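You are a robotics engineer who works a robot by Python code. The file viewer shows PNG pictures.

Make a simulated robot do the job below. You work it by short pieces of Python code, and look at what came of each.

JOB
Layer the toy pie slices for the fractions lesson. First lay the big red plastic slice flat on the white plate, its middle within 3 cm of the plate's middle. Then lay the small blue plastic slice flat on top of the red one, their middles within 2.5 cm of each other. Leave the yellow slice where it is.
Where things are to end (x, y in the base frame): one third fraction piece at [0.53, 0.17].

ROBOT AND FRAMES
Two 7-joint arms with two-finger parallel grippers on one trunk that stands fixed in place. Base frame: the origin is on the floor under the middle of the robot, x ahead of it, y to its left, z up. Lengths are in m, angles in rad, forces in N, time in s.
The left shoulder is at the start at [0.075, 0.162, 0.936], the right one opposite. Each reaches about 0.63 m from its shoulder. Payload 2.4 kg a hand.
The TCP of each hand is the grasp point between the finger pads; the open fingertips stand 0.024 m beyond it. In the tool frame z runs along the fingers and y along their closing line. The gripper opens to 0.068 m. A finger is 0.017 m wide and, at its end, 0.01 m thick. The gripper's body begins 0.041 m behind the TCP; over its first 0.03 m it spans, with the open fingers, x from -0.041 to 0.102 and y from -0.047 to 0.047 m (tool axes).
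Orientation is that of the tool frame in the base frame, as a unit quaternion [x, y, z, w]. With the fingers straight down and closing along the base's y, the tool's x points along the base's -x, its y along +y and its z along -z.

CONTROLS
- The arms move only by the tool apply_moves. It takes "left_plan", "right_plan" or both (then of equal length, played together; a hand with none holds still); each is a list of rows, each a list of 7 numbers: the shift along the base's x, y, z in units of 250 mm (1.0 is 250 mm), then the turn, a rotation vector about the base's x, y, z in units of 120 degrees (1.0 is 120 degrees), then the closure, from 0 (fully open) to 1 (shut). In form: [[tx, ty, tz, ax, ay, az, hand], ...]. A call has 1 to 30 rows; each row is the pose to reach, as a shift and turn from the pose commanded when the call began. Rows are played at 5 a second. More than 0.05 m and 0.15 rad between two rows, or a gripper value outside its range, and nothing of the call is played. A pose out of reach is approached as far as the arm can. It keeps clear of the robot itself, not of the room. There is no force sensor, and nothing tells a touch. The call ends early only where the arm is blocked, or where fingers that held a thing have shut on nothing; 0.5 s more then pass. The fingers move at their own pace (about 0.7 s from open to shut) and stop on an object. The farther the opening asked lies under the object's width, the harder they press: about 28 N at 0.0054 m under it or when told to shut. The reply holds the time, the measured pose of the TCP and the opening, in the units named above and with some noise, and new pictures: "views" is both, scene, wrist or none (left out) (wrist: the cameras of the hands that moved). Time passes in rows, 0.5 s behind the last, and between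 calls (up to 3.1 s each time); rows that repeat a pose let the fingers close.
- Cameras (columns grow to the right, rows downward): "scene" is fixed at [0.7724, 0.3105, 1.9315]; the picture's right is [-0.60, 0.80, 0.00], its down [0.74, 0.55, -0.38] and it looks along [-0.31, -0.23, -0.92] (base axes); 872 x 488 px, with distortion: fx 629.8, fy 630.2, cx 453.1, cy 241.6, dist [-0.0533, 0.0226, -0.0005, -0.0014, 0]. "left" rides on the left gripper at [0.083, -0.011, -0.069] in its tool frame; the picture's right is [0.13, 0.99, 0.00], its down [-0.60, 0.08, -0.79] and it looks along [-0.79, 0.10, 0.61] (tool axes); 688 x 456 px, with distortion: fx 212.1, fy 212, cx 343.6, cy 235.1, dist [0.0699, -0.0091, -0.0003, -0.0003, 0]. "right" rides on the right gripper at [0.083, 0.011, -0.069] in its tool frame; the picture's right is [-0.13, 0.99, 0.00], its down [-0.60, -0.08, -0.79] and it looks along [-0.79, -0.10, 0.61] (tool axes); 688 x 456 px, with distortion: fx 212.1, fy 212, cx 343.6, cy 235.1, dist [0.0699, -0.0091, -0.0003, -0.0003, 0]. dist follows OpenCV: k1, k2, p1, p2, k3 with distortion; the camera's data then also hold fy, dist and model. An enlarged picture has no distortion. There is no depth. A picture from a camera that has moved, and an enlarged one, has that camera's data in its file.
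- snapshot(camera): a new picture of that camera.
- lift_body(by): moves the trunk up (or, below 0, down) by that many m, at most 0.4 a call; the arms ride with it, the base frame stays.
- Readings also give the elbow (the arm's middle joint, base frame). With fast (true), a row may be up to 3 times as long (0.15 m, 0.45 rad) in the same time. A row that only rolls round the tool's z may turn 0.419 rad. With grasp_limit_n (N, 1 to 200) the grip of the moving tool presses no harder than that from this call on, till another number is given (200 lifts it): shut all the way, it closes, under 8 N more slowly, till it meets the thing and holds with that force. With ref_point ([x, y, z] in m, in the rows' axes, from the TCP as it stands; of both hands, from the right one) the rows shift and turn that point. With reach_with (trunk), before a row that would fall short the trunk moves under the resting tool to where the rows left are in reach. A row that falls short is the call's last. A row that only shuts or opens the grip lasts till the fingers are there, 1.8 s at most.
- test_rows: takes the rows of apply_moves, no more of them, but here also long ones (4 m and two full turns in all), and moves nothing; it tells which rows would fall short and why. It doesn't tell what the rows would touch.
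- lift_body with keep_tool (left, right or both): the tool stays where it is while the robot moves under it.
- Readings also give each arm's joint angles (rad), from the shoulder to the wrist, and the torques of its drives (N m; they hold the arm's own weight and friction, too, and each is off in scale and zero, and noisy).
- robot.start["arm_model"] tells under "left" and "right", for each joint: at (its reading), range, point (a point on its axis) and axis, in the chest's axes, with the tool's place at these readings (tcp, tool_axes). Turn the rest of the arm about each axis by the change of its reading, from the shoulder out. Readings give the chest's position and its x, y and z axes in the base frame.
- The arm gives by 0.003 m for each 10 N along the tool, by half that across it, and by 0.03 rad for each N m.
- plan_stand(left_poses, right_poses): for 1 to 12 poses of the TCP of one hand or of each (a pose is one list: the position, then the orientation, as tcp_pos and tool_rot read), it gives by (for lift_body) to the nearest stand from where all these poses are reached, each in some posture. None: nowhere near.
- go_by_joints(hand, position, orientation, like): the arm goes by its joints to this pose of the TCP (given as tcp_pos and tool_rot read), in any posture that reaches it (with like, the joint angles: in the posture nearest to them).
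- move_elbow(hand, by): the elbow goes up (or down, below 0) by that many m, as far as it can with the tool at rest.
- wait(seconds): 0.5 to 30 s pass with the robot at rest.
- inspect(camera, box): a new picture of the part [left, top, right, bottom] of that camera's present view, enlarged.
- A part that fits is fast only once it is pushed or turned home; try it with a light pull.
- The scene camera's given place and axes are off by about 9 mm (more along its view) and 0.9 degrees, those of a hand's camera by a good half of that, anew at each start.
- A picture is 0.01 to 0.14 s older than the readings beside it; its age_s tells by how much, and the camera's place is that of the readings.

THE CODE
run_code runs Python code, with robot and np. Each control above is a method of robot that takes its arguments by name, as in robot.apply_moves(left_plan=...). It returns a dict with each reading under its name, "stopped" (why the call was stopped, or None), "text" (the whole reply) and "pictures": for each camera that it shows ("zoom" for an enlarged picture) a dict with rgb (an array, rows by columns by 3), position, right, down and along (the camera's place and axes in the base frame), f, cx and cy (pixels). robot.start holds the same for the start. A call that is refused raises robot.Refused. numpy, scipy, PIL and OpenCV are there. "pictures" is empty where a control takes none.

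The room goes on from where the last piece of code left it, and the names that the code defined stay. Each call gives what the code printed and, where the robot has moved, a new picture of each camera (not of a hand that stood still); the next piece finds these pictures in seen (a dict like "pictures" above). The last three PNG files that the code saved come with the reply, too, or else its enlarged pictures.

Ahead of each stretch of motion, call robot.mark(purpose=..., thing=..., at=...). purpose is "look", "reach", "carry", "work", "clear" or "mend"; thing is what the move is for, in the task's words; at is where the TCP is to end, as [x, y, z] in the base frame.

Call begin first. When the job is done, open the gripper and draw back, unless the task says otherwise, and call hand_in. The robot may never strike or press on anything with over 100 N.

Request:
begin()

```text
The code runs in /workdir/runs/start0.
clock: 0.0
left_tcp_pos: [0.3946, 0.2329, 1.0041]
left_tool_rot: [0.0, 1.0, 0.0, -0.001]
left_opening: 0.0679
left_joint angles: [2.595, 0.778, -1.834, 1.288, 2.035, -2.014, 0.543]
left_joint torques: [6.39, -2.53, 3.12, -0.9, 0.08, -0.06, 0.06]
left_elbow: [0.2126, 0.3114, 1.0644]
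right_tcp_pos: [0.3958, -0.1829, 0.9978]
right_tool_rot: [0.001, 1.0, 0.0, -0.001]
right_opening: 0.0682
right_joint angles: [2.492, 0.705, -1.67, 1.36, -1.107, 2.012, -2.407]
right_joint torques: [7.91, -1.81, 2.75, -1.39, -0.05, 0.15, -0.02]
right_elbow: [0.2314, -0.2982, 1.0642]
trunk travel left (down, up): [-0.153, 0.696]
chest position: [0.0627, 0.0001, 0.9393]
chest axes: [[0.9731, -0.0001, -0.2303], [0.0, 1.0, -0.0003], [0.2303, 0.0002, 0.9731]]
at 0 s; pictures: scene, right, left
```

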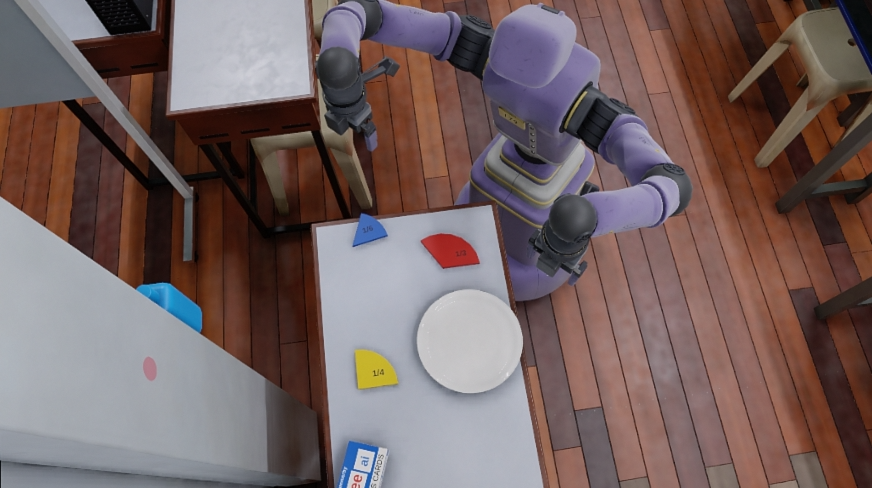

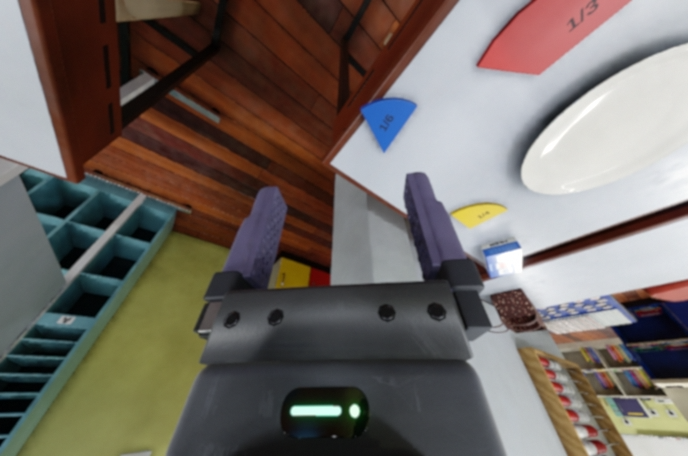

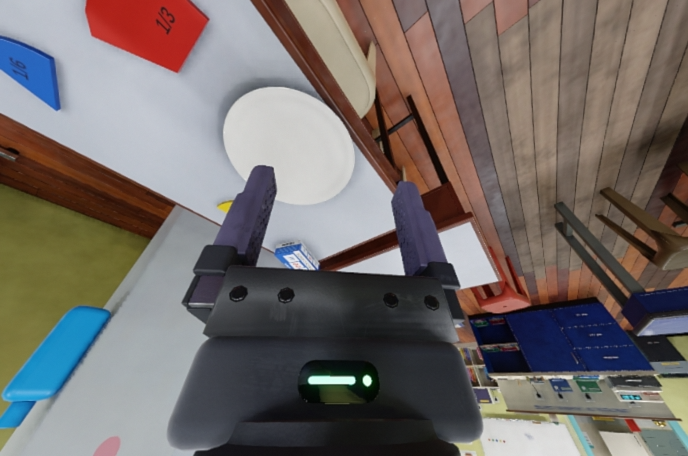

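```python
print(robot.start.keys())
for k,v in robot.start.items():
    if k not in('pictures',): print(k, v)
for k,p in robot.start['pictures'].items():
    print(k,{a:b for a,b in p.items() if a!='rgb'})
z1=robot.inspect(camera='scene',box=[330,190,510,290])
z2=robot.inspect(camera='scene',box=[400,275,550,405])
print({a:b for a,b in z1['pictures']['zoom'].items() if a!='rgb'})
print(z1['text'])
```

```text
dict_keys(['stopped', 'text', 'clock', 'left_tcp_pos', 'left_tool_rot', 'left_opening', 'left_joint angles', 'left_joint torques', 'left_elbow', 'right_tcp_pos', 'right_tool_rot', 'right_opening', 'right_joint angles', 'right_joint torques', 'right_elbow', 'trunk travel left (down, up)', 'chest position', 'chest axes', 'pictures', 'arm_model'])
stopped None
text clock: 0.0
left_tcp_pos: [0.3946, 0.2329, 1.0041]
left_tool_rot: [0.0, 1.0, 0.0, -0.001]
left_opening: 0.0679
left_joint angles: [2.595, 0.778, -1.834, 1.288, 2.035, -2.014, 0.543]
left_joint torques: [6.39, -2.53, 3.12, -0.9, 0.08, -0.06, 0.06]
left_elbow: [0.2126, 0.3114, 1.0644]
right_tcp_pos: [0.3958, -0.1829, 0.9978]
right_tool_rot: [0.001, 1.0, 0.0, -0.001]
right_opening: 0.0682
right_joint angles: [2.492, 0.705, -1.67, 1.36, -1.107, 2.012, -2.407]
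right_joint torques: [7.91, -1.81, 2.75, -1.39, -0.05, 0.15, -0.02]
right_elbow: [0.2314, -0.2982, 1.0642]
trunk travel left (down, up): [-0.153, 0.696]
chest position: [0.0627, 0.0001, 0.9393]
chest axes: [[0.9731, -0.0001, -0.2303], [0.0, 1.0, -0.0003], [0.2303, 0.0002, 0.9731]]
clock 0.0
left_tcp_pos [0.3946, 0.2329, 1.0041]
left_tool_rot [0.0, 1.0, 0.0, -0.001]
left_opening 0.0679
left_joint angles [2.595, 0.778, -1.834, 1.288, 2.035, -2.014, 0.543]
left_joint torques [6.39, -2.53, 3.12, -0.9, 0.08, -0.06, 0.06]
left_elbow [0.2126, 0.3114, 1.0644]
right_tcp_pos [0.3958, -0.1829, 0.9978]
right_tool_rot [0.001, 1.0, 0.0, -0.001]
right_opening 0.0682
right_joint angles [2.492, 0.705, -1.67, 1.36, -1.107, 2.012, -2.407]
right_joint torques [7.91, -1.81, 2.75, -1.39, -0.05, 0.15, -0.02]
right_elbow [0.2314, -0.2982, 1.0642]
trunk travel left (down, up) [-0.153, 0.696]
chest position [0.0627, 0.0001, 0.9393]
chest axes [[0.9731, -0.0001, -0.2303], [0.0, 1.0, -0.0003], [0.2303, 0.0002, 0.9731]]
arm_model {'left': {'at': [2.59443, 0.77824, -1.83469, 1.28858, 2.03418, -2.01394, 0.54192], 'range': [[-1.15192, 2.96706], [-0.40143, 2.56563], [-2.56563, 2.56563], [0.03491, 2.51327], [-2.86234, 2.86234], [-2.00713, 2.00713], [-3.00197, 3.00197]], 'point': [[0.0144, 0.1009, -0.0005], [0.0144, 0.162, -0.0005], [0.0407, 0.2124, 0.0433], [0.1171, 0.3119, 0.1572], [0.1683, 0.3017, 0.2116], [0.2662, 0.2319, 0.3015], [0.2791, 0.2319, 0.2481]], 'axis': [[0.0001, -1.0, -0.0002], [-0.8571, -0.0002, 0.5151], [-0.3668, -0.7018, -0.6106], [0.7331, 0.186, -0.6542], [-0.6522, 0.465, -0.5987], [-0.5002, -0.8574, -0.1211], [-0.2349, -0.0002, 0.972]], 'slides': [False, False, False, False, False, False, False], 'tcp': [0.3052, 0.2319, 0.1402], 'tool_axes': [[-0.972, -0.0014, -0.2349], [-0.0014, 1.0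, -0.0002], [0.2349, 0.0002, -0.972]]}, 'right': {'at': [2.49181, 0.70476, -1.67045, 1.36031, -1.10724, 2.01254, -2.40611], 'range': [[-1.15192, 2.96706], [-0.40143, 2.56563], [-2.56563, 2.56563], [0.03491, 2.51327], [-2.86234, 2.86234], [-2.00713, 2.00713], [-3.00197, 3.00197]], 'point': [[0.0144, -0.1013, -0.0006], [0.0144, -0.1625, -0.0006], [0.0472, -0.209, 0.0431], [0.136, -0.2976, 0.157], [0.1842, -0.2756, 0.2107], [0.267, -0.1846, 0.2967], [0.2799, -0.1846, 0.2433]], 'axis': [[0.0001, -1.0, -0.0002], [0.7998, 0.0002, -0.6002], [0.4573, -0.648, 0.6091], [-0.7572, 0.0756, 0.6488], [0.5517, 0.6058, 0.5733], [-0.6514, 0.7422, -0.1574], [0.235, 0.0, -0.972]], 'slides': [False, False, False, False, False, False, False], 'tcp': [0.306, -0.1846, 0.1354], 'tool_axes': [[-0.972, 0.0011, -0.235], [0.0011, 1.0, 0.0003], [0.235, 0.0, -0.972]]}}
scene {'position': array([0.7724, 0.3105, 1.9315]), 'right': array([-0.5985,  0.8011,  0.    ]), 'down': array([ 0.7397,  0.5526, -0.384 ]), 'along': array([-0.3076, -0.2298, -0.9233]), 'f': 629.8, 'cx': 453.1, 'cy': 241.6, 'fy': 630.2, 'dist': array([-0.0533,  0.0226, -0.0005, -0.0014,  0.    ]), 'model': 'radial', 'age_s': 0.018}
right {'position': array([ 0.3122, -0.1731,  1.0682]), 'right': array([ 1.307e-01,  9.915e-01, -1.000e-04]), 'down': array([ 0.6057, -0.0798,  0.7917]), 'along': array([ 0.7849, -0.1035, -0.611 ]), 'f': 212.1, 'cx': 343.6, 'cy': 235.1, 'fy': 212.0, 'dist': array([ 0.0699, -0.0091, -0.0003, -0.0003,  0.    ]), 'model': 'radial', 'age_s': 0.026}
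left {'position': array([0.313 , 0.2212, 1.0724]), 'right': array([-0.1294,  0.9915, -0.0011]), 'down': array([0.6043, 0.0798, 0.7928]), 'along': array([ 0.7862,  0.1019, -0.6096]), 'f': 212.1, 'cx': 343.6, 'cy': 235.1, 'fy': 212.0, 'dist': array([ 0.0699, -0.0091, -0.0003, -0.0003,  0.    ]), 'model': 'radial', 'age_s': 0.045}
{'position': array([0.7724, 0.3105, 1.9315]), 'right': array([-0.5985,  0.8011,  0.    ]), 'down': array([ 0.7397,  0.5526, -0.384 ]), 'along': array([-0.3076, -0.2298, -0.9233]), 'f': 3046.0, 'cx': 596.2, 'cy': 251.2, 'age_s': 0.018}
4.84 times; it has an f, cx and cy of its own
at 0 s; pictures: 002_zoom.png, 003_zoom.png
```

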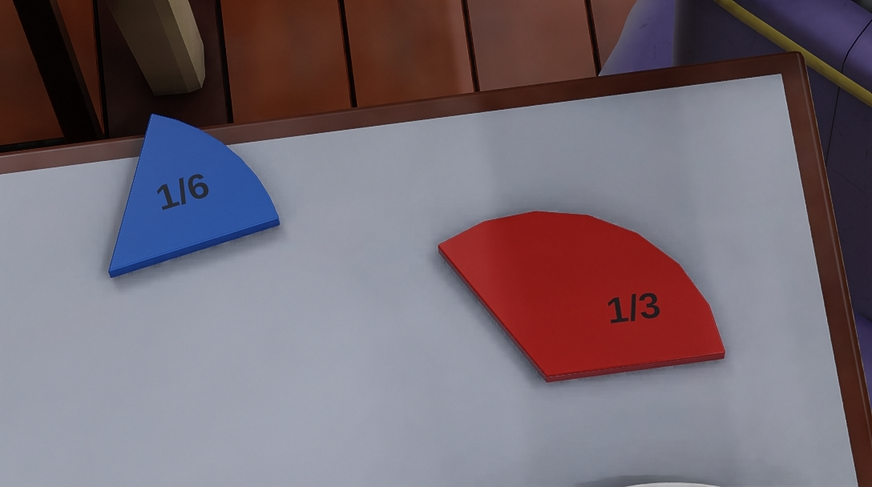

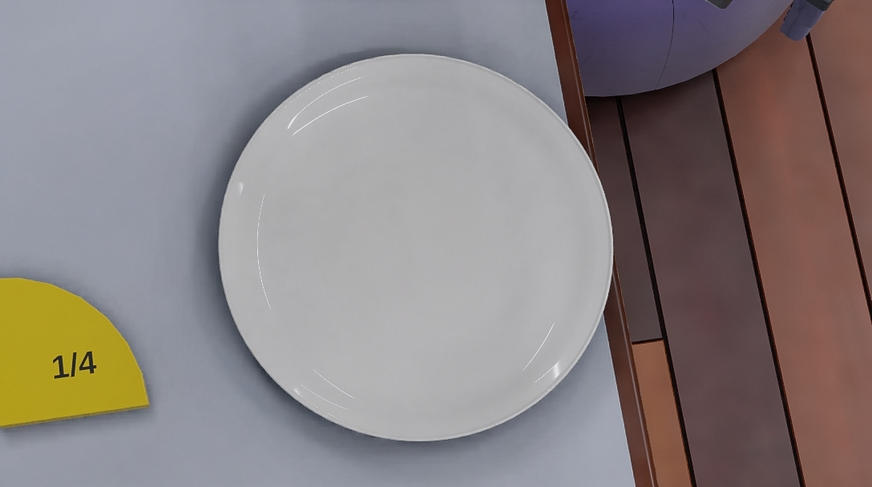

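```python
from PIL import Image
zl=robot.inspect(camera='left',box=[0,0,230,152])['pictures']['zoom']
zr=robot.inspect(camera='right',box=[310,60,470,180])['pictures']['zoom']
zr2=robot.inspect(camera='right',box=[460,0,660,132])['pictures']['zoom']
for p in (zl,zr,zr2): print({a:b for a,b in p.items() if a!='rgb'},p['rgb'].shape)
zs1=z1['pictures']['zoom']; zs2=z2['pictures']['zoom']
```

```text
{'position': array([0.313 , 0.2212, 1.0724]), 'right': array([-0.1294,  0.9915, -0.0011]), 'down': array([0.6043, 0.0798, 0.7928]), 'along': array([ 0.7862,  0.1019, -0.6096]), 'f': 667.7, 'cx': 995.9, 'cy': 687.2, 'age_s': 0.045} (452, 688, 3)
{'position': array([ 0.3122, -0.1731,  1.0682]), 'right': array([ 1.307e-01,  9.915e-01, -1.000e-04]), 'down': array([ 0.6057, -0.0798,  0.7917]), 'along': array([ 0.7849, -0.1035, -0.611 ]), 'f': 838.8, 'cx': 166.3, 'cy': 664.6, 'age_s': 0.026} (452, 688, 3)
{'position': array([ 0.3122, -0.1731,  1.0682]), 'right': array([ 1.307e-01,  9.915e-01, -1.000e-04]), 'down': array([ 0.6057, -0.0798,  0.7917]), 'along': array([ 0.7849, -0.1035, -0.611 ]), 'f': 767.5, 'cx': -370.8, 'cy': 789.9, 'age_s': 0.026} (452, 688, 3)
at 0 s; pictures: 004_zoom.png, 005_zoom.png, 006_zoom.png
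```

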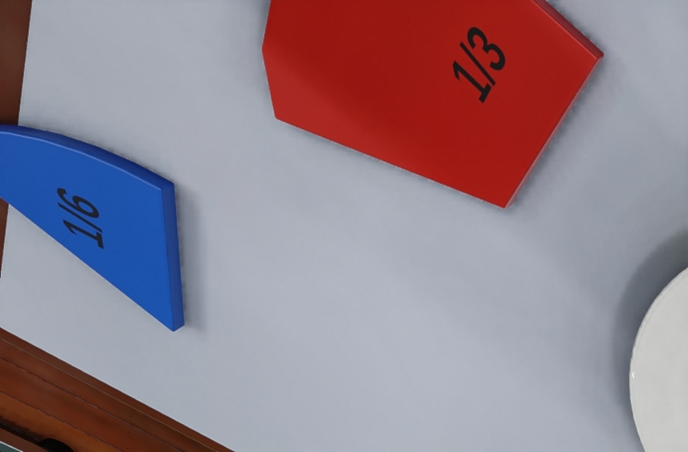

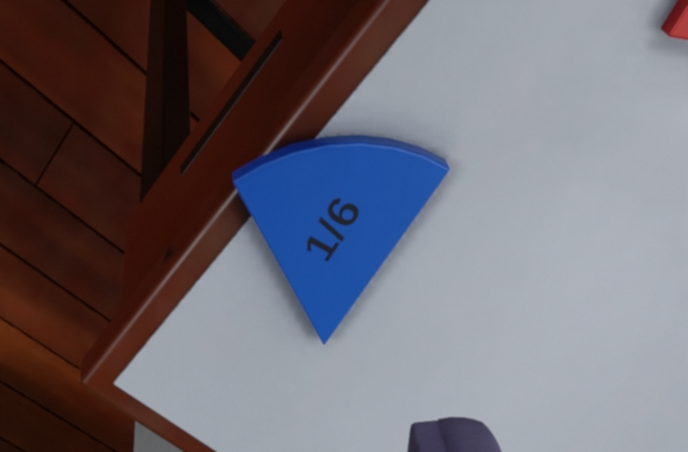

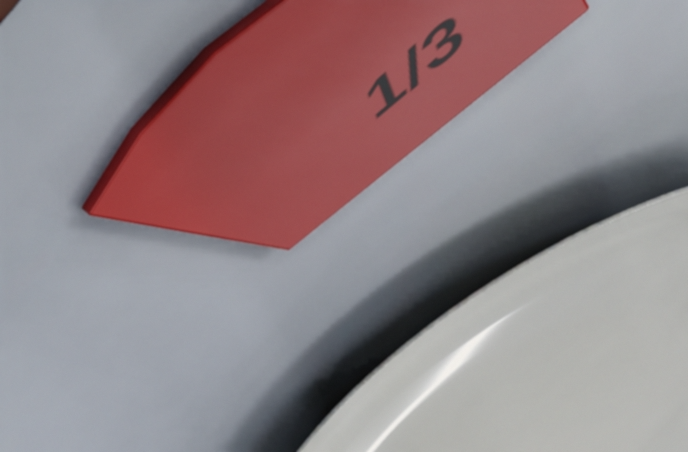

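```python
import cv2
from scipy.spatial.transform import Rotation as Rot
def ray(p,u,v):
    if 'dist' in p and p.get('dist') is not None:
        K=np.array([[p['f'],0,p['cx']],[0,p.get('fy',p['f']),p['cy']],[0,0,1]])
        x,y=cv2.undistortPointsIter(np.array([[[u,v]]],float),K,np.array(p['dist']),None,None,(3,100,1e-9))[0,0]
    else:
        x=(u-p['cx'])/p['f']; y=(v-p['cy'])/p['f']
    d=p['right']*x+p['down']*y+p['along']
    return np.array(p['position']),d/np.linalg.norm(d)
def proj(p,X):
    X=np.array(X,float)-p['position']
    c=np.array([X@p['right'],X@p['down'],X@p['along']])
    if 'dist' in p and p.get('dist') is not None:
        K=np.array([[p['f'],0,p['cx']],[0,p.get('fy',p['f']),p['cy']],[0,0,1]])
        return cv2.projectPoints(c[None],np.zeros(3),np.zeros(3),K,np.array(p['dist']))[0][0,0]
    return np.array([p['f']*c[0]/c[2]+p['cx'],p['f']*c[1]/c[2]+p['cy']])
def onz(p,u,v,z):
    o,d=ray(p,u,v); return o+d*(z-o[2])/d[2]
def tri(obs):
    A=np.zeros((3,3));b=np.zeros(3);R=[]
    for p,u,v in obs:
        o,d=ray(p,u,v);M=np.eye(3)-np.outer(d,d);A+=M;b+=M@o;R.append((o,M))
    X=np.linalg.solve(A,b)
    return X,[round(float(np.linalg.norm(M@(X-o))),4) for o,M in R]
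np.set_printoptions(precision=4,suppress=True)
pts={'b_apex':[(zs1,109,272),(zl,173,331),(zr,324,344)],
'b_c1':[(zs1,279,219),(zl,161,188),(zr,448,169)],
'b_c2':[(zs1,152,114),(zr,234,182)],
'r_apex':[(zs1,546,376),(zl,506,208),(zr2,290,249)],
'r_c1':[(zs1,439,245),(zl,276,118),(zr2,90,212)],
'r_c2':[(zs1,724,352),(zl,598,57),(zr2,588,8)]}
for k,o in pts.items():
    print(k,*tri(o), tri(o[1:]) if len(o)>2 else '')
S=robot.start['pictures']['scene']
z3=robot.inspect(camera='scene',box=[300,190,420,260])['pictures']['zoom']
z4=robot.inspect(camera='scene',box=[400,190,545,280])['pictures']['zoom']
z5=robot.inspect(camera='left',box=[200,70,400,220])['pictures']['zoom']
```

```text
b_apex [ 0.5081 -0.1369  0.7559] [0.0028, 0.0032, 0.0028] (array([ 0.5057, -0.1347,  0.758 ]), [0.0023, 0.0023])
b_c1 [ 0.447  -0.0954  0.7561] [0.0027, 0.0031, 0.0025] (array([ 0.4454, -0.0936,  0.7576]), [0.0022, 0.0022])
b_c2 [ 0.4431 -0.1684  0.7589] [0.0022, 0.0022] 
r_apex [0.4358 0.0377 0.7583] [0.0035, 0.0033, 0.0025] (array([0.4341, 0.0393, 0.7595]), [0.0021, 0.0021])
r_c1 [ 0.4163 -0.0336  0.7577] [0.0031, 0.0026, 0.0022] (array([ 0.4149, -0.0319,  0.7589]), [0.0016, 0.0016])
r_c2 [0.3837 0.0897 0.7589] [0.0033, 0.0031, 0.002] (array([0.3823, 0.0911, 0.7599]), [0.0018, 0.0018])
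at 0 s; pictures: 007_zoom.png, 008_zoom.png, 009_zoom.png
```

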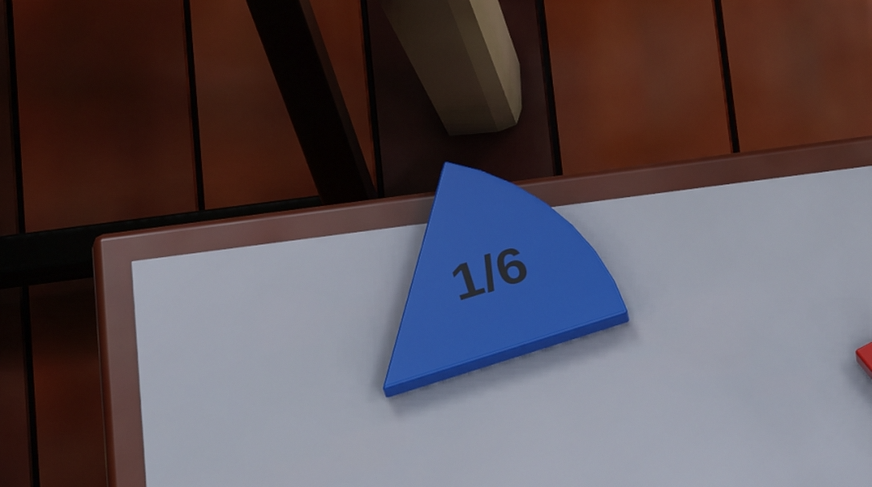

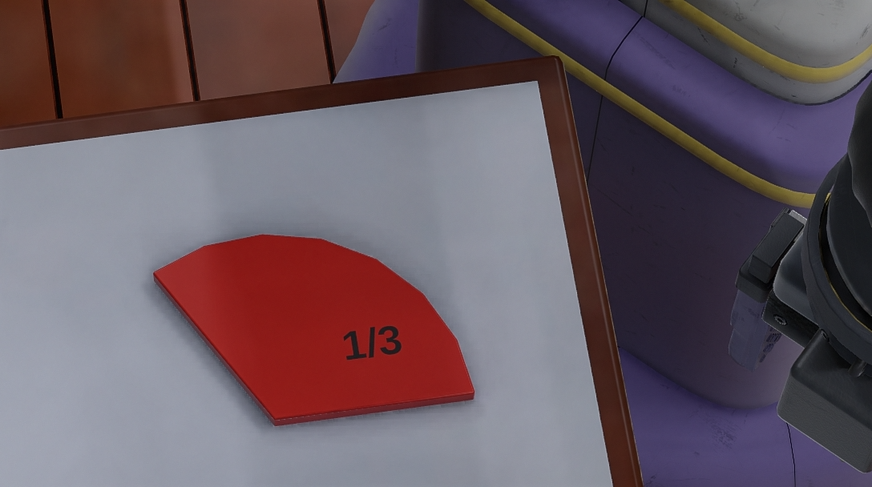

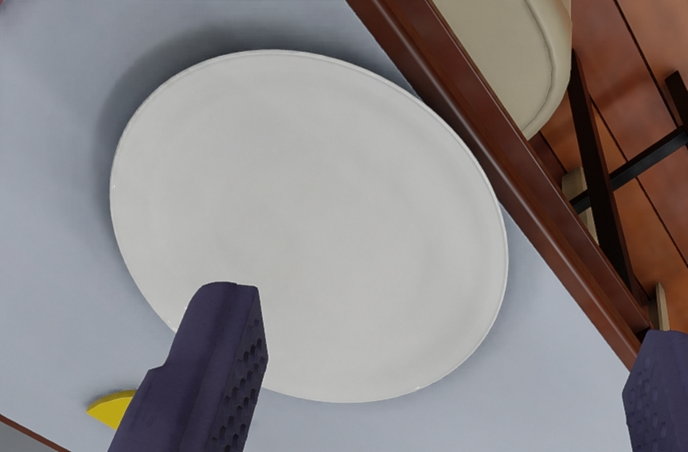

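```python
f1=robot.inspect(camera='left',box=[200,150,330,260])['pictures']['zoom']
f2=robot.inspect(camera='left',box=[350,165,480,275])['pictures']['zoom']
f3=robot.inspect(camera='scene',box=[320,95,410,160])['pictures']['zoom']
def quat(yaw,tilt=0):
    # yaw about base z, tilt about the tool's y
    return (Rot.from_euler('z',yaw,degrees=True)*Rot.from_quat([0,1,0,0])*Rot.from_euler('y',tilt,degrees=True)).as_quat()
for P in ([0.40,0.06,0.777],[0.53,0.17,0.785],[0.46,-0.12,0.777]):
    for yaw in (-90,-45,0,45,90):
        try:
            r=robot.plan_stand(left_poses=[list(P)+list(quat(yaw))])
            print(P,yaw,r['text'])
        except Exception as e: print(P,yaw,e)
```

```text
[0.4, 0.06, 0.777] -90 by: 0.0
[0.4, 0.06, 0.777] -45 by: 0.0
[0.4, 0.06, 0.777] 0 by: 0.0
[0.4, 0.06, 0.777] 45 by: 0.0
[0.4, 0.06, 0.777] 90 by: 0.0
[0.53, 0.17, 0.785] -90 by: None
[0.53, 0.17, 0.785] -45 by: None
[0.53, 0.17, 0.785] 0 by: None
[0.53, 0.17, 0.785] 45 by: None
[0.53, 0.17, 0.785] 90 by: None
[0.46, -0.12, 0.777] -90 by: None
[0.46, -0.12, 0.777] -45 by: None
[0.46, -0.12, 0.777] 0 by: None
[0.46, -0.12, 0.777] 45 by: None
[0.46, -0.12, 0.777] 90 by: None
at 0 s; pictures: scene, 010_zoom.png, 011_zoom.png, 012_zoom.png
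```

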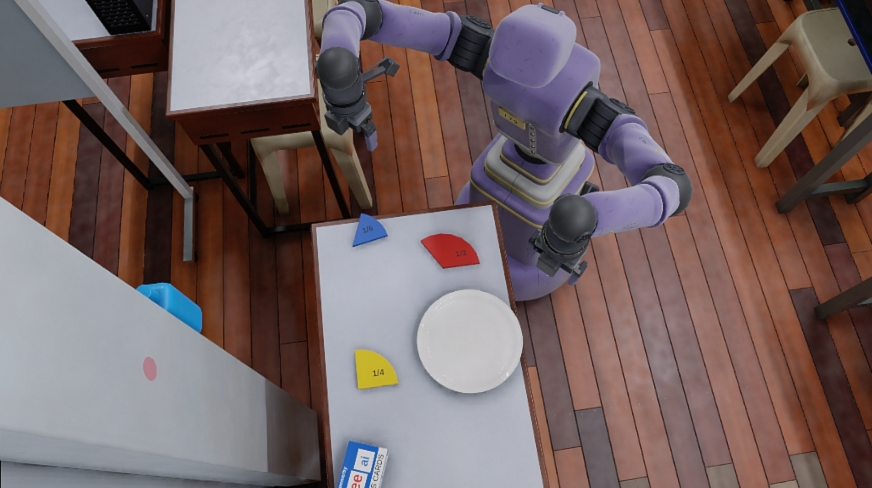

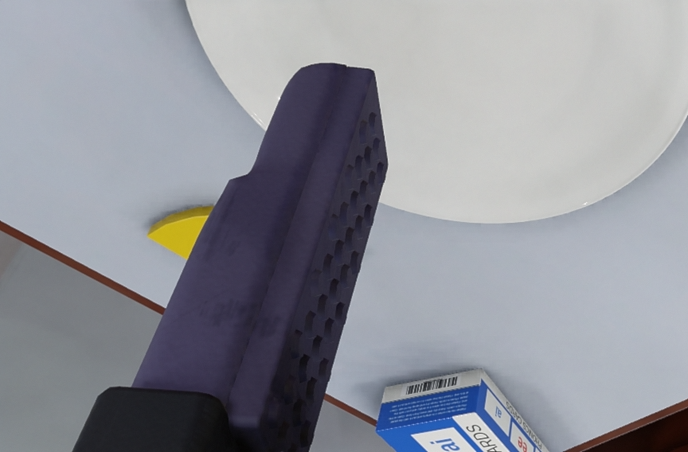

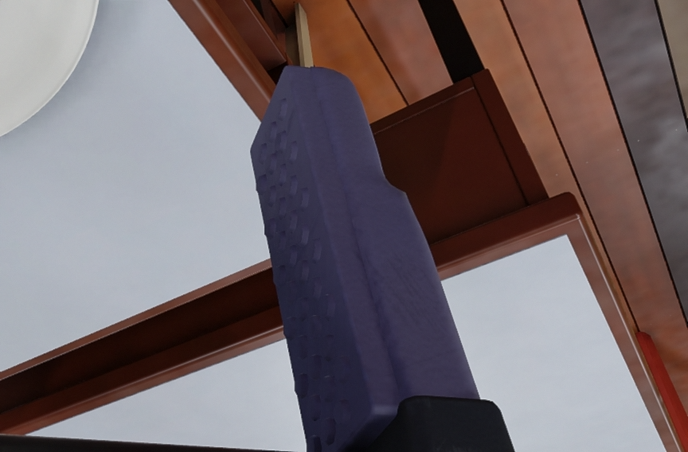

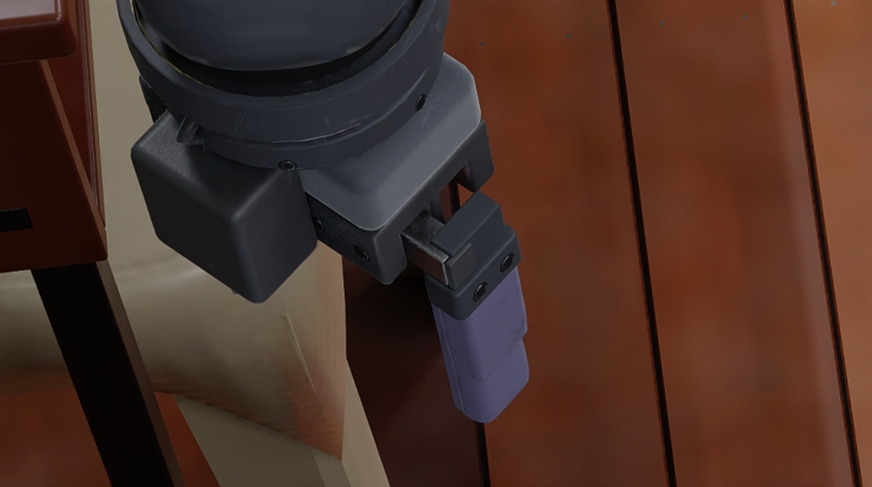

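```python
def Rtool(yaw,tilt=0):
    return Rot.from_quat(quat(yaw,tilt))
print(Rtool(0,10).as_matrix())
for x in (0.48,0.49,0.5,0.51,0.52,0.53):
    out=[]
    for tilt in (0,-5,-10,-15,-20):
        r=robot.plan_stand(left_poses=[[x,0.17,0.785]+list(quat(0,tilt))])
        out.append(r['by'])
    print(x,out)
for P in ([0.46,-0.12,0.777],[0.45,-0.11,0.777]):
    print(P,[robot.plan_stand(left_poses=[P+list(quat(-37,t))])['by'] for t in (0,-5,-10,-15,-20,-25,-30)])
    print(P,[robot.plan_stand(right_poses=[P+list(quat(0,t))])['by'] for t in (0,-5,-10,-15,-20,-25,-30)])
for P in ([0.52,0.16,0.79],[0.50,0.15,0.79]):
    print(P,[robot.plan_stand(right_poses=[P+list(quat(36,t))])['by'] for t in (0,-10,-20,-30,-40,-50,-60)])
AM=robot.start['arm_model']
p=np.array(AM['left']['point']);print(np.linalg.norm(p[3]-p[1]),np.linalg.norm(p[5]-p[3]),np.linalg.norm(p[5]-AM['left']['tcp']))
```

```text
[[-0.9848  0.     -0.1736]
 [ 0.      1.      0.    ]
 [ 0.1736  0.     -0.9848]]
0.48 [-0.1, -0.1, -0.1, 0.0, 0.0]
0.49 [-0.1, -0.1, -0.1, 0.0, 0.0]
0.5 [-0.1, -0.1, -0.1, -0.1, 0.0]
0.51 [-0.1, -0.1, -0.1, -0.1, -0.1]
0.52 [-0.1, -0.1, -0.1, -0.1, -0.1]
0.53 [None, -0.1, -0.1, -0.1, -0.1]
[0.46, -0.12, 0.777] [None, None, None, -0.1, -0.1, -0.1, -0.1]
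[0.46, -0.12, 0.777] [-0.1, 0.0, 0.0, 0.0, 0.0, 0.0, 0.0]
[0.45, -0.11, 0.777] [None, None, -0.1, -0.1, -0.1, -0.1, -0.1]
[0.45, -0.11, 0.777] [-0.1, 0.0, 0.0, 0.0, 0.0, 0.0, 0.0]
[0.52, 0.16, 0.79] [None, None, None, None, -0.1, -0.1, -0.1]
[0.5, 0.15, 0.79] [None, None, None, -0.1, -0.1, -0.1, -0.1]
0.24059632166764314 0.22238097940246598 0.1659478532551717
at 0 s; pictures: scene
```

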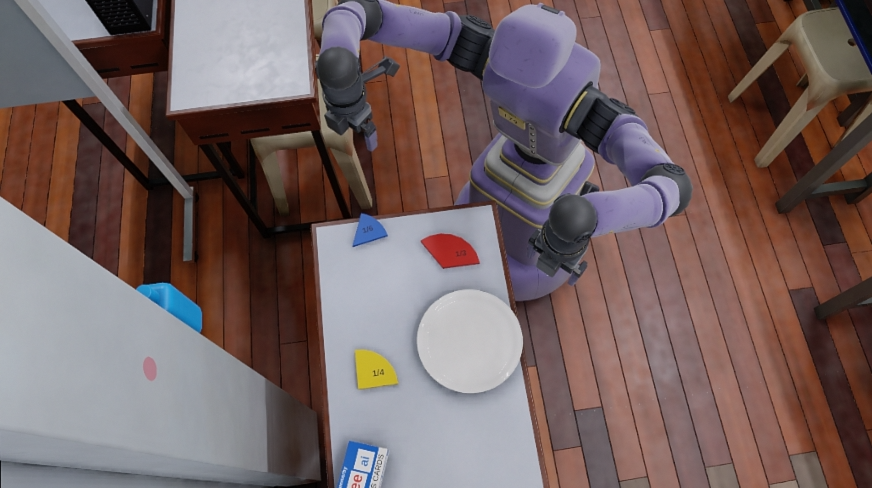

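```python
cur={'left':(np.array(robot.start['left_tcp_pos']),Rot.from_quat(robot.start['left_tool_rot'])),
     'right':(np.array(robot.start['right_tcp_pos']),Rot.from_quat(robot.start['right_tool_rot']))}
def row(hand,P,R,g):
    p0,R0=cur[hand]
    return list((np.array(P)-p0)/0.25)+list((R*R0.inv()).as_rotvec()/np.radians(120))+[g]
for P,y,t in (([0.48,0.17,0.785],0,0),([0.5,0.17,0.785],0,0),([0.515,0.17,0.785],0,0),([0.53,0.17,0.785],0,0),([0.46,-0.12,0.777],-37,0),([0.46,-0.12,0.777],-37,-10),([0.46,-0.12,0.777],-37,-20)):
    r=robot.test_rows(left_plan=[row('left',P,Rtool(y,t),0)])
    print(P,y,t,r['text'])
print(robot.plan_stand(left_poses=[[0.52,0.17,0.785]+list(quat(0,0))]))
```

```text
[0.48, 0.17, 0.785] 0 0 every row is in reach
[0.5, 0.17, 0.785] 0 0 every row is in reach
[0.515, 0.17, 0.785] 0 0 every row is in reach
[0.53, 0.17, 0.785] 0 0 every row is in reach
[0.46, -0.12, 0.777] -37 0 left hand would fall short: row 1 (row 1: joint 2 at its end (1 is at the shoulder); short by 0.024 m and 0.035 rad; no clear posture reaches the last pose from here; it does with the tool turned by [0.07, -0.524, 0.0] rad about the base axes; with reach_with the robot looks for a place from which the rows are in reach)
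[0.46, -0.12, 0.777] -37 -10 every row is in reach
[0.46, -0.12, 0.777] -37 -20 every row is in reach
{'stopped': None, 'text': 'by: -0.1', 'by': -0.1, 'pictures': {}}
at 0 s; pictures: scene
```

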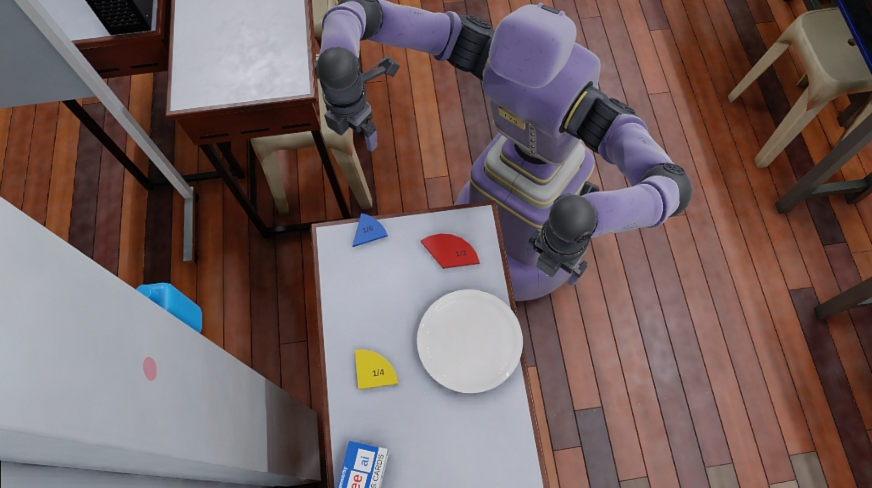

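```python
g1=robot.inspect(camera='right',box=[210,165,340,275])['pictures']['zoom']
g2=robot.inspect(camera='right',box=[360,150,490,260])['pictures']['zoom']
for hand,pp in (('left',(f1,f2)),('right',(g1,g2))):
    p0,R0=cur[hand]
    for s,p in zip((-1,1),pp):
        print(hand,s,p['f'],[proj(p,p0+R0.apply([x,s*0.034,0.024])).round(1) for x in (0.0085,-0.0085)])
    p=pp[0]
    print(R0.inv().apply(p['position']-p0),R0.inv().apply([p['right'],p['down'],p['along']]))
zt=0.758
red=[(275,418),(473,392),(459,341),(426,294),(383,260),(324,239),(264,234),(205,245),(155,273)]
Rp=np.array([onz(z4,u,v,zt) for u,v in red])
print(Rp); d=Rp[1:]-Rp[0]; print(np.linalg.norm(d,axis=1),np.degrees(np.arctan2(d[:,1],d[:,0]))%360)
blue=[(384,388),(627,310),(445,162)]
Bp=np.array([onz(z3,u,v,zt) for u,v in blue]);print(Bp); d=Bp[1:]-Bp[0]; print(np.linalg.norm(d,axis=1),np.degrees(np.arctan2(d[:,1],d[:,0]))%360)
def crop(p,box,s,name,gain=1.0):
    im=Image.fromarray(np.clip(p['rgb']*gain,0,255).astype(np.uint8)).crop(box); im=im.resize((im.width*s,im.height*s),Image.BICUBIC); im.save(name)
crop(z3,(360,140,660,410),4,'b.png',1.5)
crop(z4,(130,210,500,440),3,'r.png',1.5)
Image.fromarray(np.hstack([g1['rgb'],g2['rgb']])).save('g.png')
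```

```text
left -1 879.7 [array([412.6, 105.9]), array([423.7, 204.2])]
left 1 877.2 [array([322.4,  99.6]), array([280.7, 186.9])]
[ 0.0817 -0.0117 -0.0681] [[ 0.1294  0.9915  0.0014]
 [-0.6027  0.0798 -0.794 ]
 [-0.7874  0.1019  0.608 ]]
right -1 877.2 [array([377.1, 100.6]), array([415.6, 186.2])]
right 1 879.7 [array([276.1, 108.9]), array([263.9, 205. ])]
[ 0.0838  0.0096 -0.0702] [[-0.1287  0.9918 -0.0002]
 [-0.6043 -0.0786 -0.7929]
 [-0.7863 -0.1019  0.6094]]
[[ 0.4377  0.0352  0.758 ]
 [ 0.386   0.0874  0.758 ]
 [ 0.3727  0.0714  0.758 ]
 [ 0.3649  0.0505  0.758 ]
 [ 0.3634  0.0295  0.758 ]
 [ 0.3698  0.0067  0.758 ]
 [ 0.3816 -0.0125  0.758 ]
 [ 0.3984 -0.0275  0.758 ]
 [ 0.4186 -0.0355  0.758 ]]
[0.0735 0.0744 0.0745 0.0745 0.0737 0.0736 0.074  0.0732] [134.7313 150.844  168.09   184.3226 202.6825 220.3307 237.8768 254.8344]
[[ 0.5101 -0.1385  0.758 ]
 [ 0.4488 -0.0976  0.758 ]
 [ 0.444  -0.1709  0.758 ]]
[0.0737 0.0736] [146.2685 206.0881]
at 0 s; pictures: b.png, r.png, g.png
```

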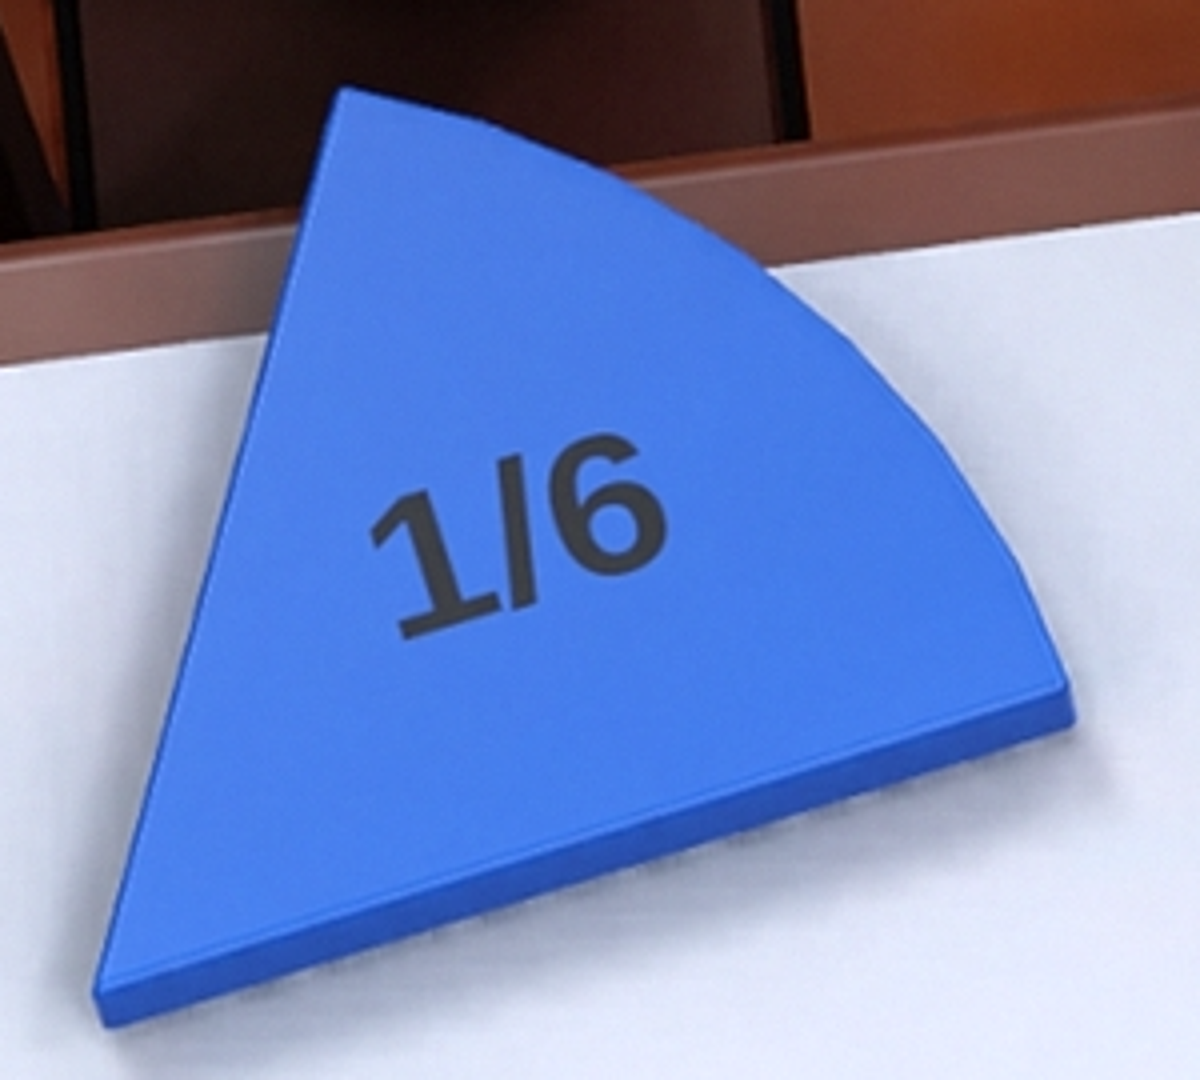

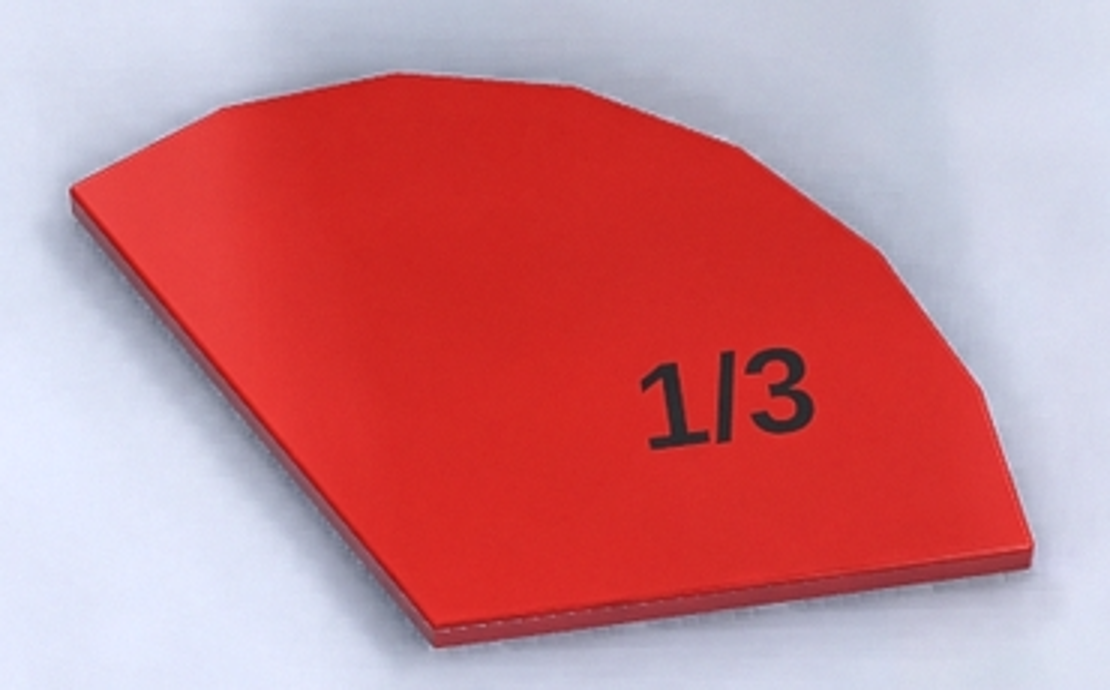

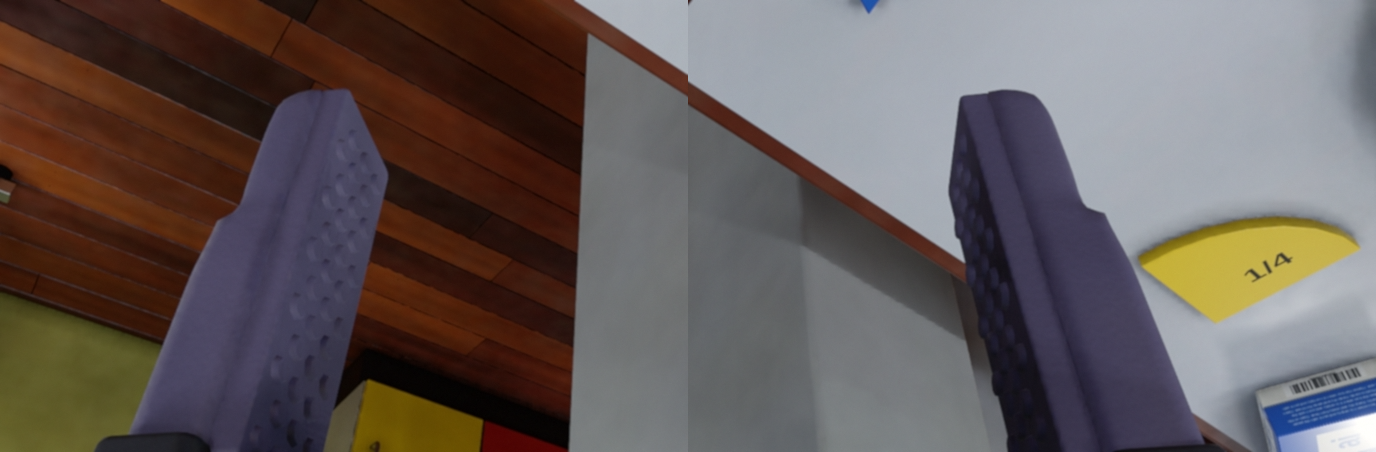

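```python
from scipy.optimize import least_squares
for p,X in ((z3,Bp[0]),(z3,Bp[1]),(z4,Rp[0]),(z4,Rp[1])):
    print('px per mm', proj(p,X-[0,0,.001])-proj(p,X))
MP={'left':np.array([0.083,-0.011,-0.069]),'right':np.array([0.083,0.011,-0.069])}
def orth(M):
    U,_,Vt=np.linalg.svd(M); return U@Vt
ML=orth(np.array([[0.129,0.9916,0.0],[-0.6035,0.0785,-0.7935],[-0.7868,0.1023,0.6087]]).T)
MRr=orth(np.array([[-0.129,0.9916,0.0],[-0.6035,-0.0785,-0.7935],[-0.7868,-0.1023,0.6087]]).T)
MA={'left':ML,'right':MRr}
def camR(p): return orth(np.array([p['right'],p['down'],p['along']]).T)
def toolpose(p,hand):
    Rt=camR(p)@MA[hand].T
    return p['position']-Rt@MP[hand],Rt
def fix(p,e):
    Rc=camR(p); q=dict(p)
    q['position']=p['position']+Rc@e[:3]
    R2=Rc@Rot.from_rotvec(e[3:]).as_matrix()
    q['right'],q['down'],q['along']=R2.T
    return q
print(toolpose(zl,'left'),toolpose(zr,'right'))
def unpack(x):
    return dict(scene=x[0:6],left=x[6:12],right=x[12:18],R=x[18],zr=x[19],zb=x[20],red=x[21:24],blue=x[24:27],zt=x[27],tc=x[28:30])
def mp(m,name,p=None,cam=None):
    k,i=name[0],name[1]
    if k in 'rRbB':
        a=m['red'] if k in 'rR' else m['blue']; span=np.radians(120 if k in 'rR' else 60)
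        z={'r':m['zr'],'b':m['zb']}.get(k,m['zt'])
        if i<0: return np.array([a[0],a[1],z])
        t=a[2]+span*i/7
        return np.array([a[0]+m['R']*np.cos(t),a[1]+m['R']*np.sin(t),z])
    if k=='f':
        P,Rt=toolpose(p,cam); return P+Rt@np.array(i)
    if k=='t': return np.array([*m['tc'],m['zt']])
obs=[]
for i,(u,v) in zip(range(-1,8),[(432,629),(1033,545),(984,388),(881,250),(741,147),(579,87),(397,71),(221,108),(72,188)]):
    obs.append(('scene',z4,('r',i),130+u/3-.33,210+v/3-.33,1.5))
obs+= [('scene',z4,('R',-1),130+435/3-.33,210+648/3-.33,1.5),('scene',z4,('R',0),130+1031/3-.33,210+567/3-.33,1.5)]
for n,(u,v) in ((('b',-1),(92,992)),(('b',0),(1069,683)),(('b',7),(340,85)),(('B',-1),(104,1031)),(('B',0),(1076,724))):
    obs.append(('scene',z3,n,360+u/4-.38,140+v/4-.38,1.5))
obs+=[('left',zl,('b',-1),173,331,2),('left',zl,('b',0),161,188,2),('left',zl,('B',-1),184,324,2),('left',zl,('B',0),175,183,2),
('left',zl,('r',-1),506,208,2),('left',zl,('r',7),276,118,2),('left',zl,('r',6),262,48,3),('left',zl,('r',0),598,58,2),('left',zl,('R',0),604,54,2),
('right',zr,('b',-1),324,345,2),('right',zr,('b',0),449,169,2),('right',zr,('b',7),234,182,2),('right',zr,('B',7),232,174,2),
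('right',zr2,('r',-1),290,249,2),('right',zr2,('r',7),90,214,2),('right',zr2,('R',7),83,207,2),('right',zr2,('r',0),589,8,3),
('right',zr,('t',0),113,383,2),('scene',z3,('t',0),132,262,1.5)]
W=0.008
obs+=[('left',f1,('f',(W,-.034,.024)),375,70,4),('left',f1,('f',(-W,-.034,.024)),387,167,4),('left',f2,('f',(W,.034,.024)),286,66,4),('left',f2,('f',(-W,.034,.024)),250,150,4),
('right',g1,('f',(W,-.034,.024)),349,89,4),('right',g1,('f',(-W,-.034,.024)),388,173,4),('right',g2,('f',(W,.034,.024)),272,96,4),('right',g2,('f',(-W,.034,.024)),260,189,4)]
def resid(x,full=False):
    m=unpack(x); r=[]
    for cam,p,n,u,v,s in obs:
        r+=list((proj(fix(p,m[cam]),mp(m,n,p,cam))-[u,v])/s)
    r+=list(m['scene']/[.006,.006,.01,.009,.009,.009])
    for h in('left','right'): r+=list(m[h]/[.003,.003,.004,.005,.005,.005])
    return np.array(r)
x0=np.zeros(30); x0[18:]=[.074,.758,.758,.436,.037,np.radians(135),.508,-.137,np.radians(146),.752,.53,-.22]
sol=least_squares(resid,x0,x_scale=0.01); M=unpack(sol.x); SD=unpack(np.sqrt(np.diag(np.linalg.inv(sol.jac.T@sol.jac))))
for k in M: print(k,M[k],SD[k])
print(sol.cost, sol.fun.round(1))
```

```text
px per mm [0.509  1.3022]
px per mm [0.3297 1.3489]
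px per mm [0.0408 0.9438]
px per mm [-0.105  0.96 ]
(array([0.3959, 0.2321, 1.0033]), array([[-1.    , -0.0004, -0.001 ],
       [-0.0004,  1.    , -0.0013],
       [ 0.001 , -0.0013, -1.    ]])) (array([ 0.395 , -0.1842,  0.999 ]), array([[-1.    ,  0.0017, -0.0029],
       [ 0.0017,  1.    ,  0.0003],
       [ 0.0029,  0.0003, -1.    ]]))
scene [ 0.0024  0.0018 -0.0023 -0.0022  0.0002  0.0009] [0.0051 0.0051 0.0037 0.0041 0.004  0.0031]
left [ 0.0038  0.0044  0.0017 -0.0048  0.0013 -0.0029] [0.0005 0.0006 0.0009 0.004  0.0031 0.0027]
right [ 0.0008  0.0014  0.0045  0.0014  0.0014 -0.0029] [0.0006 0.0006 0.0009 0.0039 0.0038 0.003 ]
R 0.07412685862914749 0.00027556030361761006
zr 0.7567590891395123 0.0017453299777007475
zb 0.7567659656537534 0.001831743097017285
red [0.44   0.0402 2.3544] [0.0011 0.0008 0.0036]
blue [ 0.5124 -0.1344  2.5456] [0.0013 0.0009 0.0046]
zt 0.7495962443839849 0.0018435958414470238
tc [ 0.524  -0.2227] [0.0015 0.0012]
9.452912682342415 [ 0.9 -0.2  0.2  0.5 -1.  -0.3 -0.6 -0.1 -0.3 -0.1 -0.8 -0.2  0.5  0.4
  1.2 -0.  -0.2  0.1  0.4 -0.   0.2  0.1 -0.3  0.3 -0.1  0.4 -0.3 -0.1
  0.1 -0.   0.3 -0.   0.1  0.2 -0.1  0.2  0.3  0.1 -0.4 -0.3 -0.5  0.2
  0.1 -0.1  0.2  0.1 -0.2  0.2  0.5 -0.  -0.1  0.2  0.6 -0.1 -0.5 -0.2
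  0.  -0.7 -0.3 -0.  -0.  -0.1 -0.4 -0.   0.1  0.   0.7  0.7 -0.1 -0.5
 -0.2 -0.2  0.4 -0.3  0.1  0.   0.   0.4  0.1 -0.2  0.4  0.3 -0.2 -0.2
 -0.2  0.6  0.4  0.3 -0.2 -0.2  0.   0.1  1.3  1.5  0.4 -1.   0.3 -0.6
  0.3  0.5  1.1  0.3  0.3 -0.6]
at 0 s; pictures: none, as the robot has not moved
```

```python
z6=robot.inspect(camera='right',box=[490,30,688,210])['pictures']['zoom']
pl_s=[(218,245),(613,245),(412,54),(420,441),(280,102),(555,113),(560,378),(275,381)]
pl_l=[(109,198),(268,49),(508,255),(352,403),(150,95),(440,113),(470,355),(150,300)]
for z in (0.76,0.765,0.77,0.775,0.78):
    out=[]
    for cam,p,L in (('scene',zs2,pl_s),('left',z5,pl_l)):
        Q=np.array([onz(fix(p,M[cam]),u,v,z) for u,v in L])[:,:2]
        s=least_squares(lambda c:np.linalg.norm(Q-c[:2],axis=1)-c[2],[.53,.17,.1]); out.append((s.x,round(np.abs(s.fun).max(),4)))
    print(z,out)
Sx=fix(S,M['scene'])
print([onz(Sx,u,v,.75) for u,v in ((311,224),(496,201),(545,487),(327,487))])
print('yellow',[onz(Sx,u,v,.757) for u,v in ((359,389),(355,350),(398,384))])
im=zs2['rgb'].astype(float); g=im.mean(2); Image.fromarray(np.clip((cv2.GaussianBlur(g,(0,0),1.5)-150)*8,0,255).astype(np.uint8)).save('p1.png')
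g=z5['rgb'].astype(float).mean(2); Image.fromarray(np.clip((cv2.GaussianBlur(g,(0,0),1.5)-165)*8,0,255).astype(np.uint8)).save('p2.png')
Image.fromarray(z6['rgb']).save('p3.png')
```

```text
0.76 [(array([0.5268, 0.169 , 0.1   ]), np.float64(0.0008)), (array([0.534 , 0.1691, 0.1021]), np.float64(0.0009))]
0.765 [(array([0.5279, 0.1696, 0.0996]), np.float64(0.0008)), (array([0.5305, 0.17  , 0.1004]), np.float64(0.0009))]
0.77 [(array([0.5289, 0.1702, 0.0992]), np.float64(0.0008)), (array([0.5271, 0.1709, 0.0988]), np.float64(0.0008))]
0.775 [(array([0.53  , 0.1709, 0.0988]), np.float64(0.0008)), (array([0.5236, 0.1718, 0.0972]), np.float64(0.0008))]
0.78 [(array([0.531 , 0.1715, 0.0983]), np.float64(0.0008)), (array([0.5202, 0.1727, 0.0956]), np.float64(0.0008))]
[array([ 0.5247, -0.2365,  0.75  ]), array([0.254 , 0.0386, 0.75  ]), array([0.6596, 0.4319, 0.75  ]), array([0.8895, 0.1234, 0.75  ])]
yellow [array([0.7236, 0.0601, 0.757 ]), array([0.672 , 0.0072, 0.757 ]), array([0.6732, 0.1121, 0.757 ])]
at 0 s; pictures: p1.png, p2.png, p3.png
```

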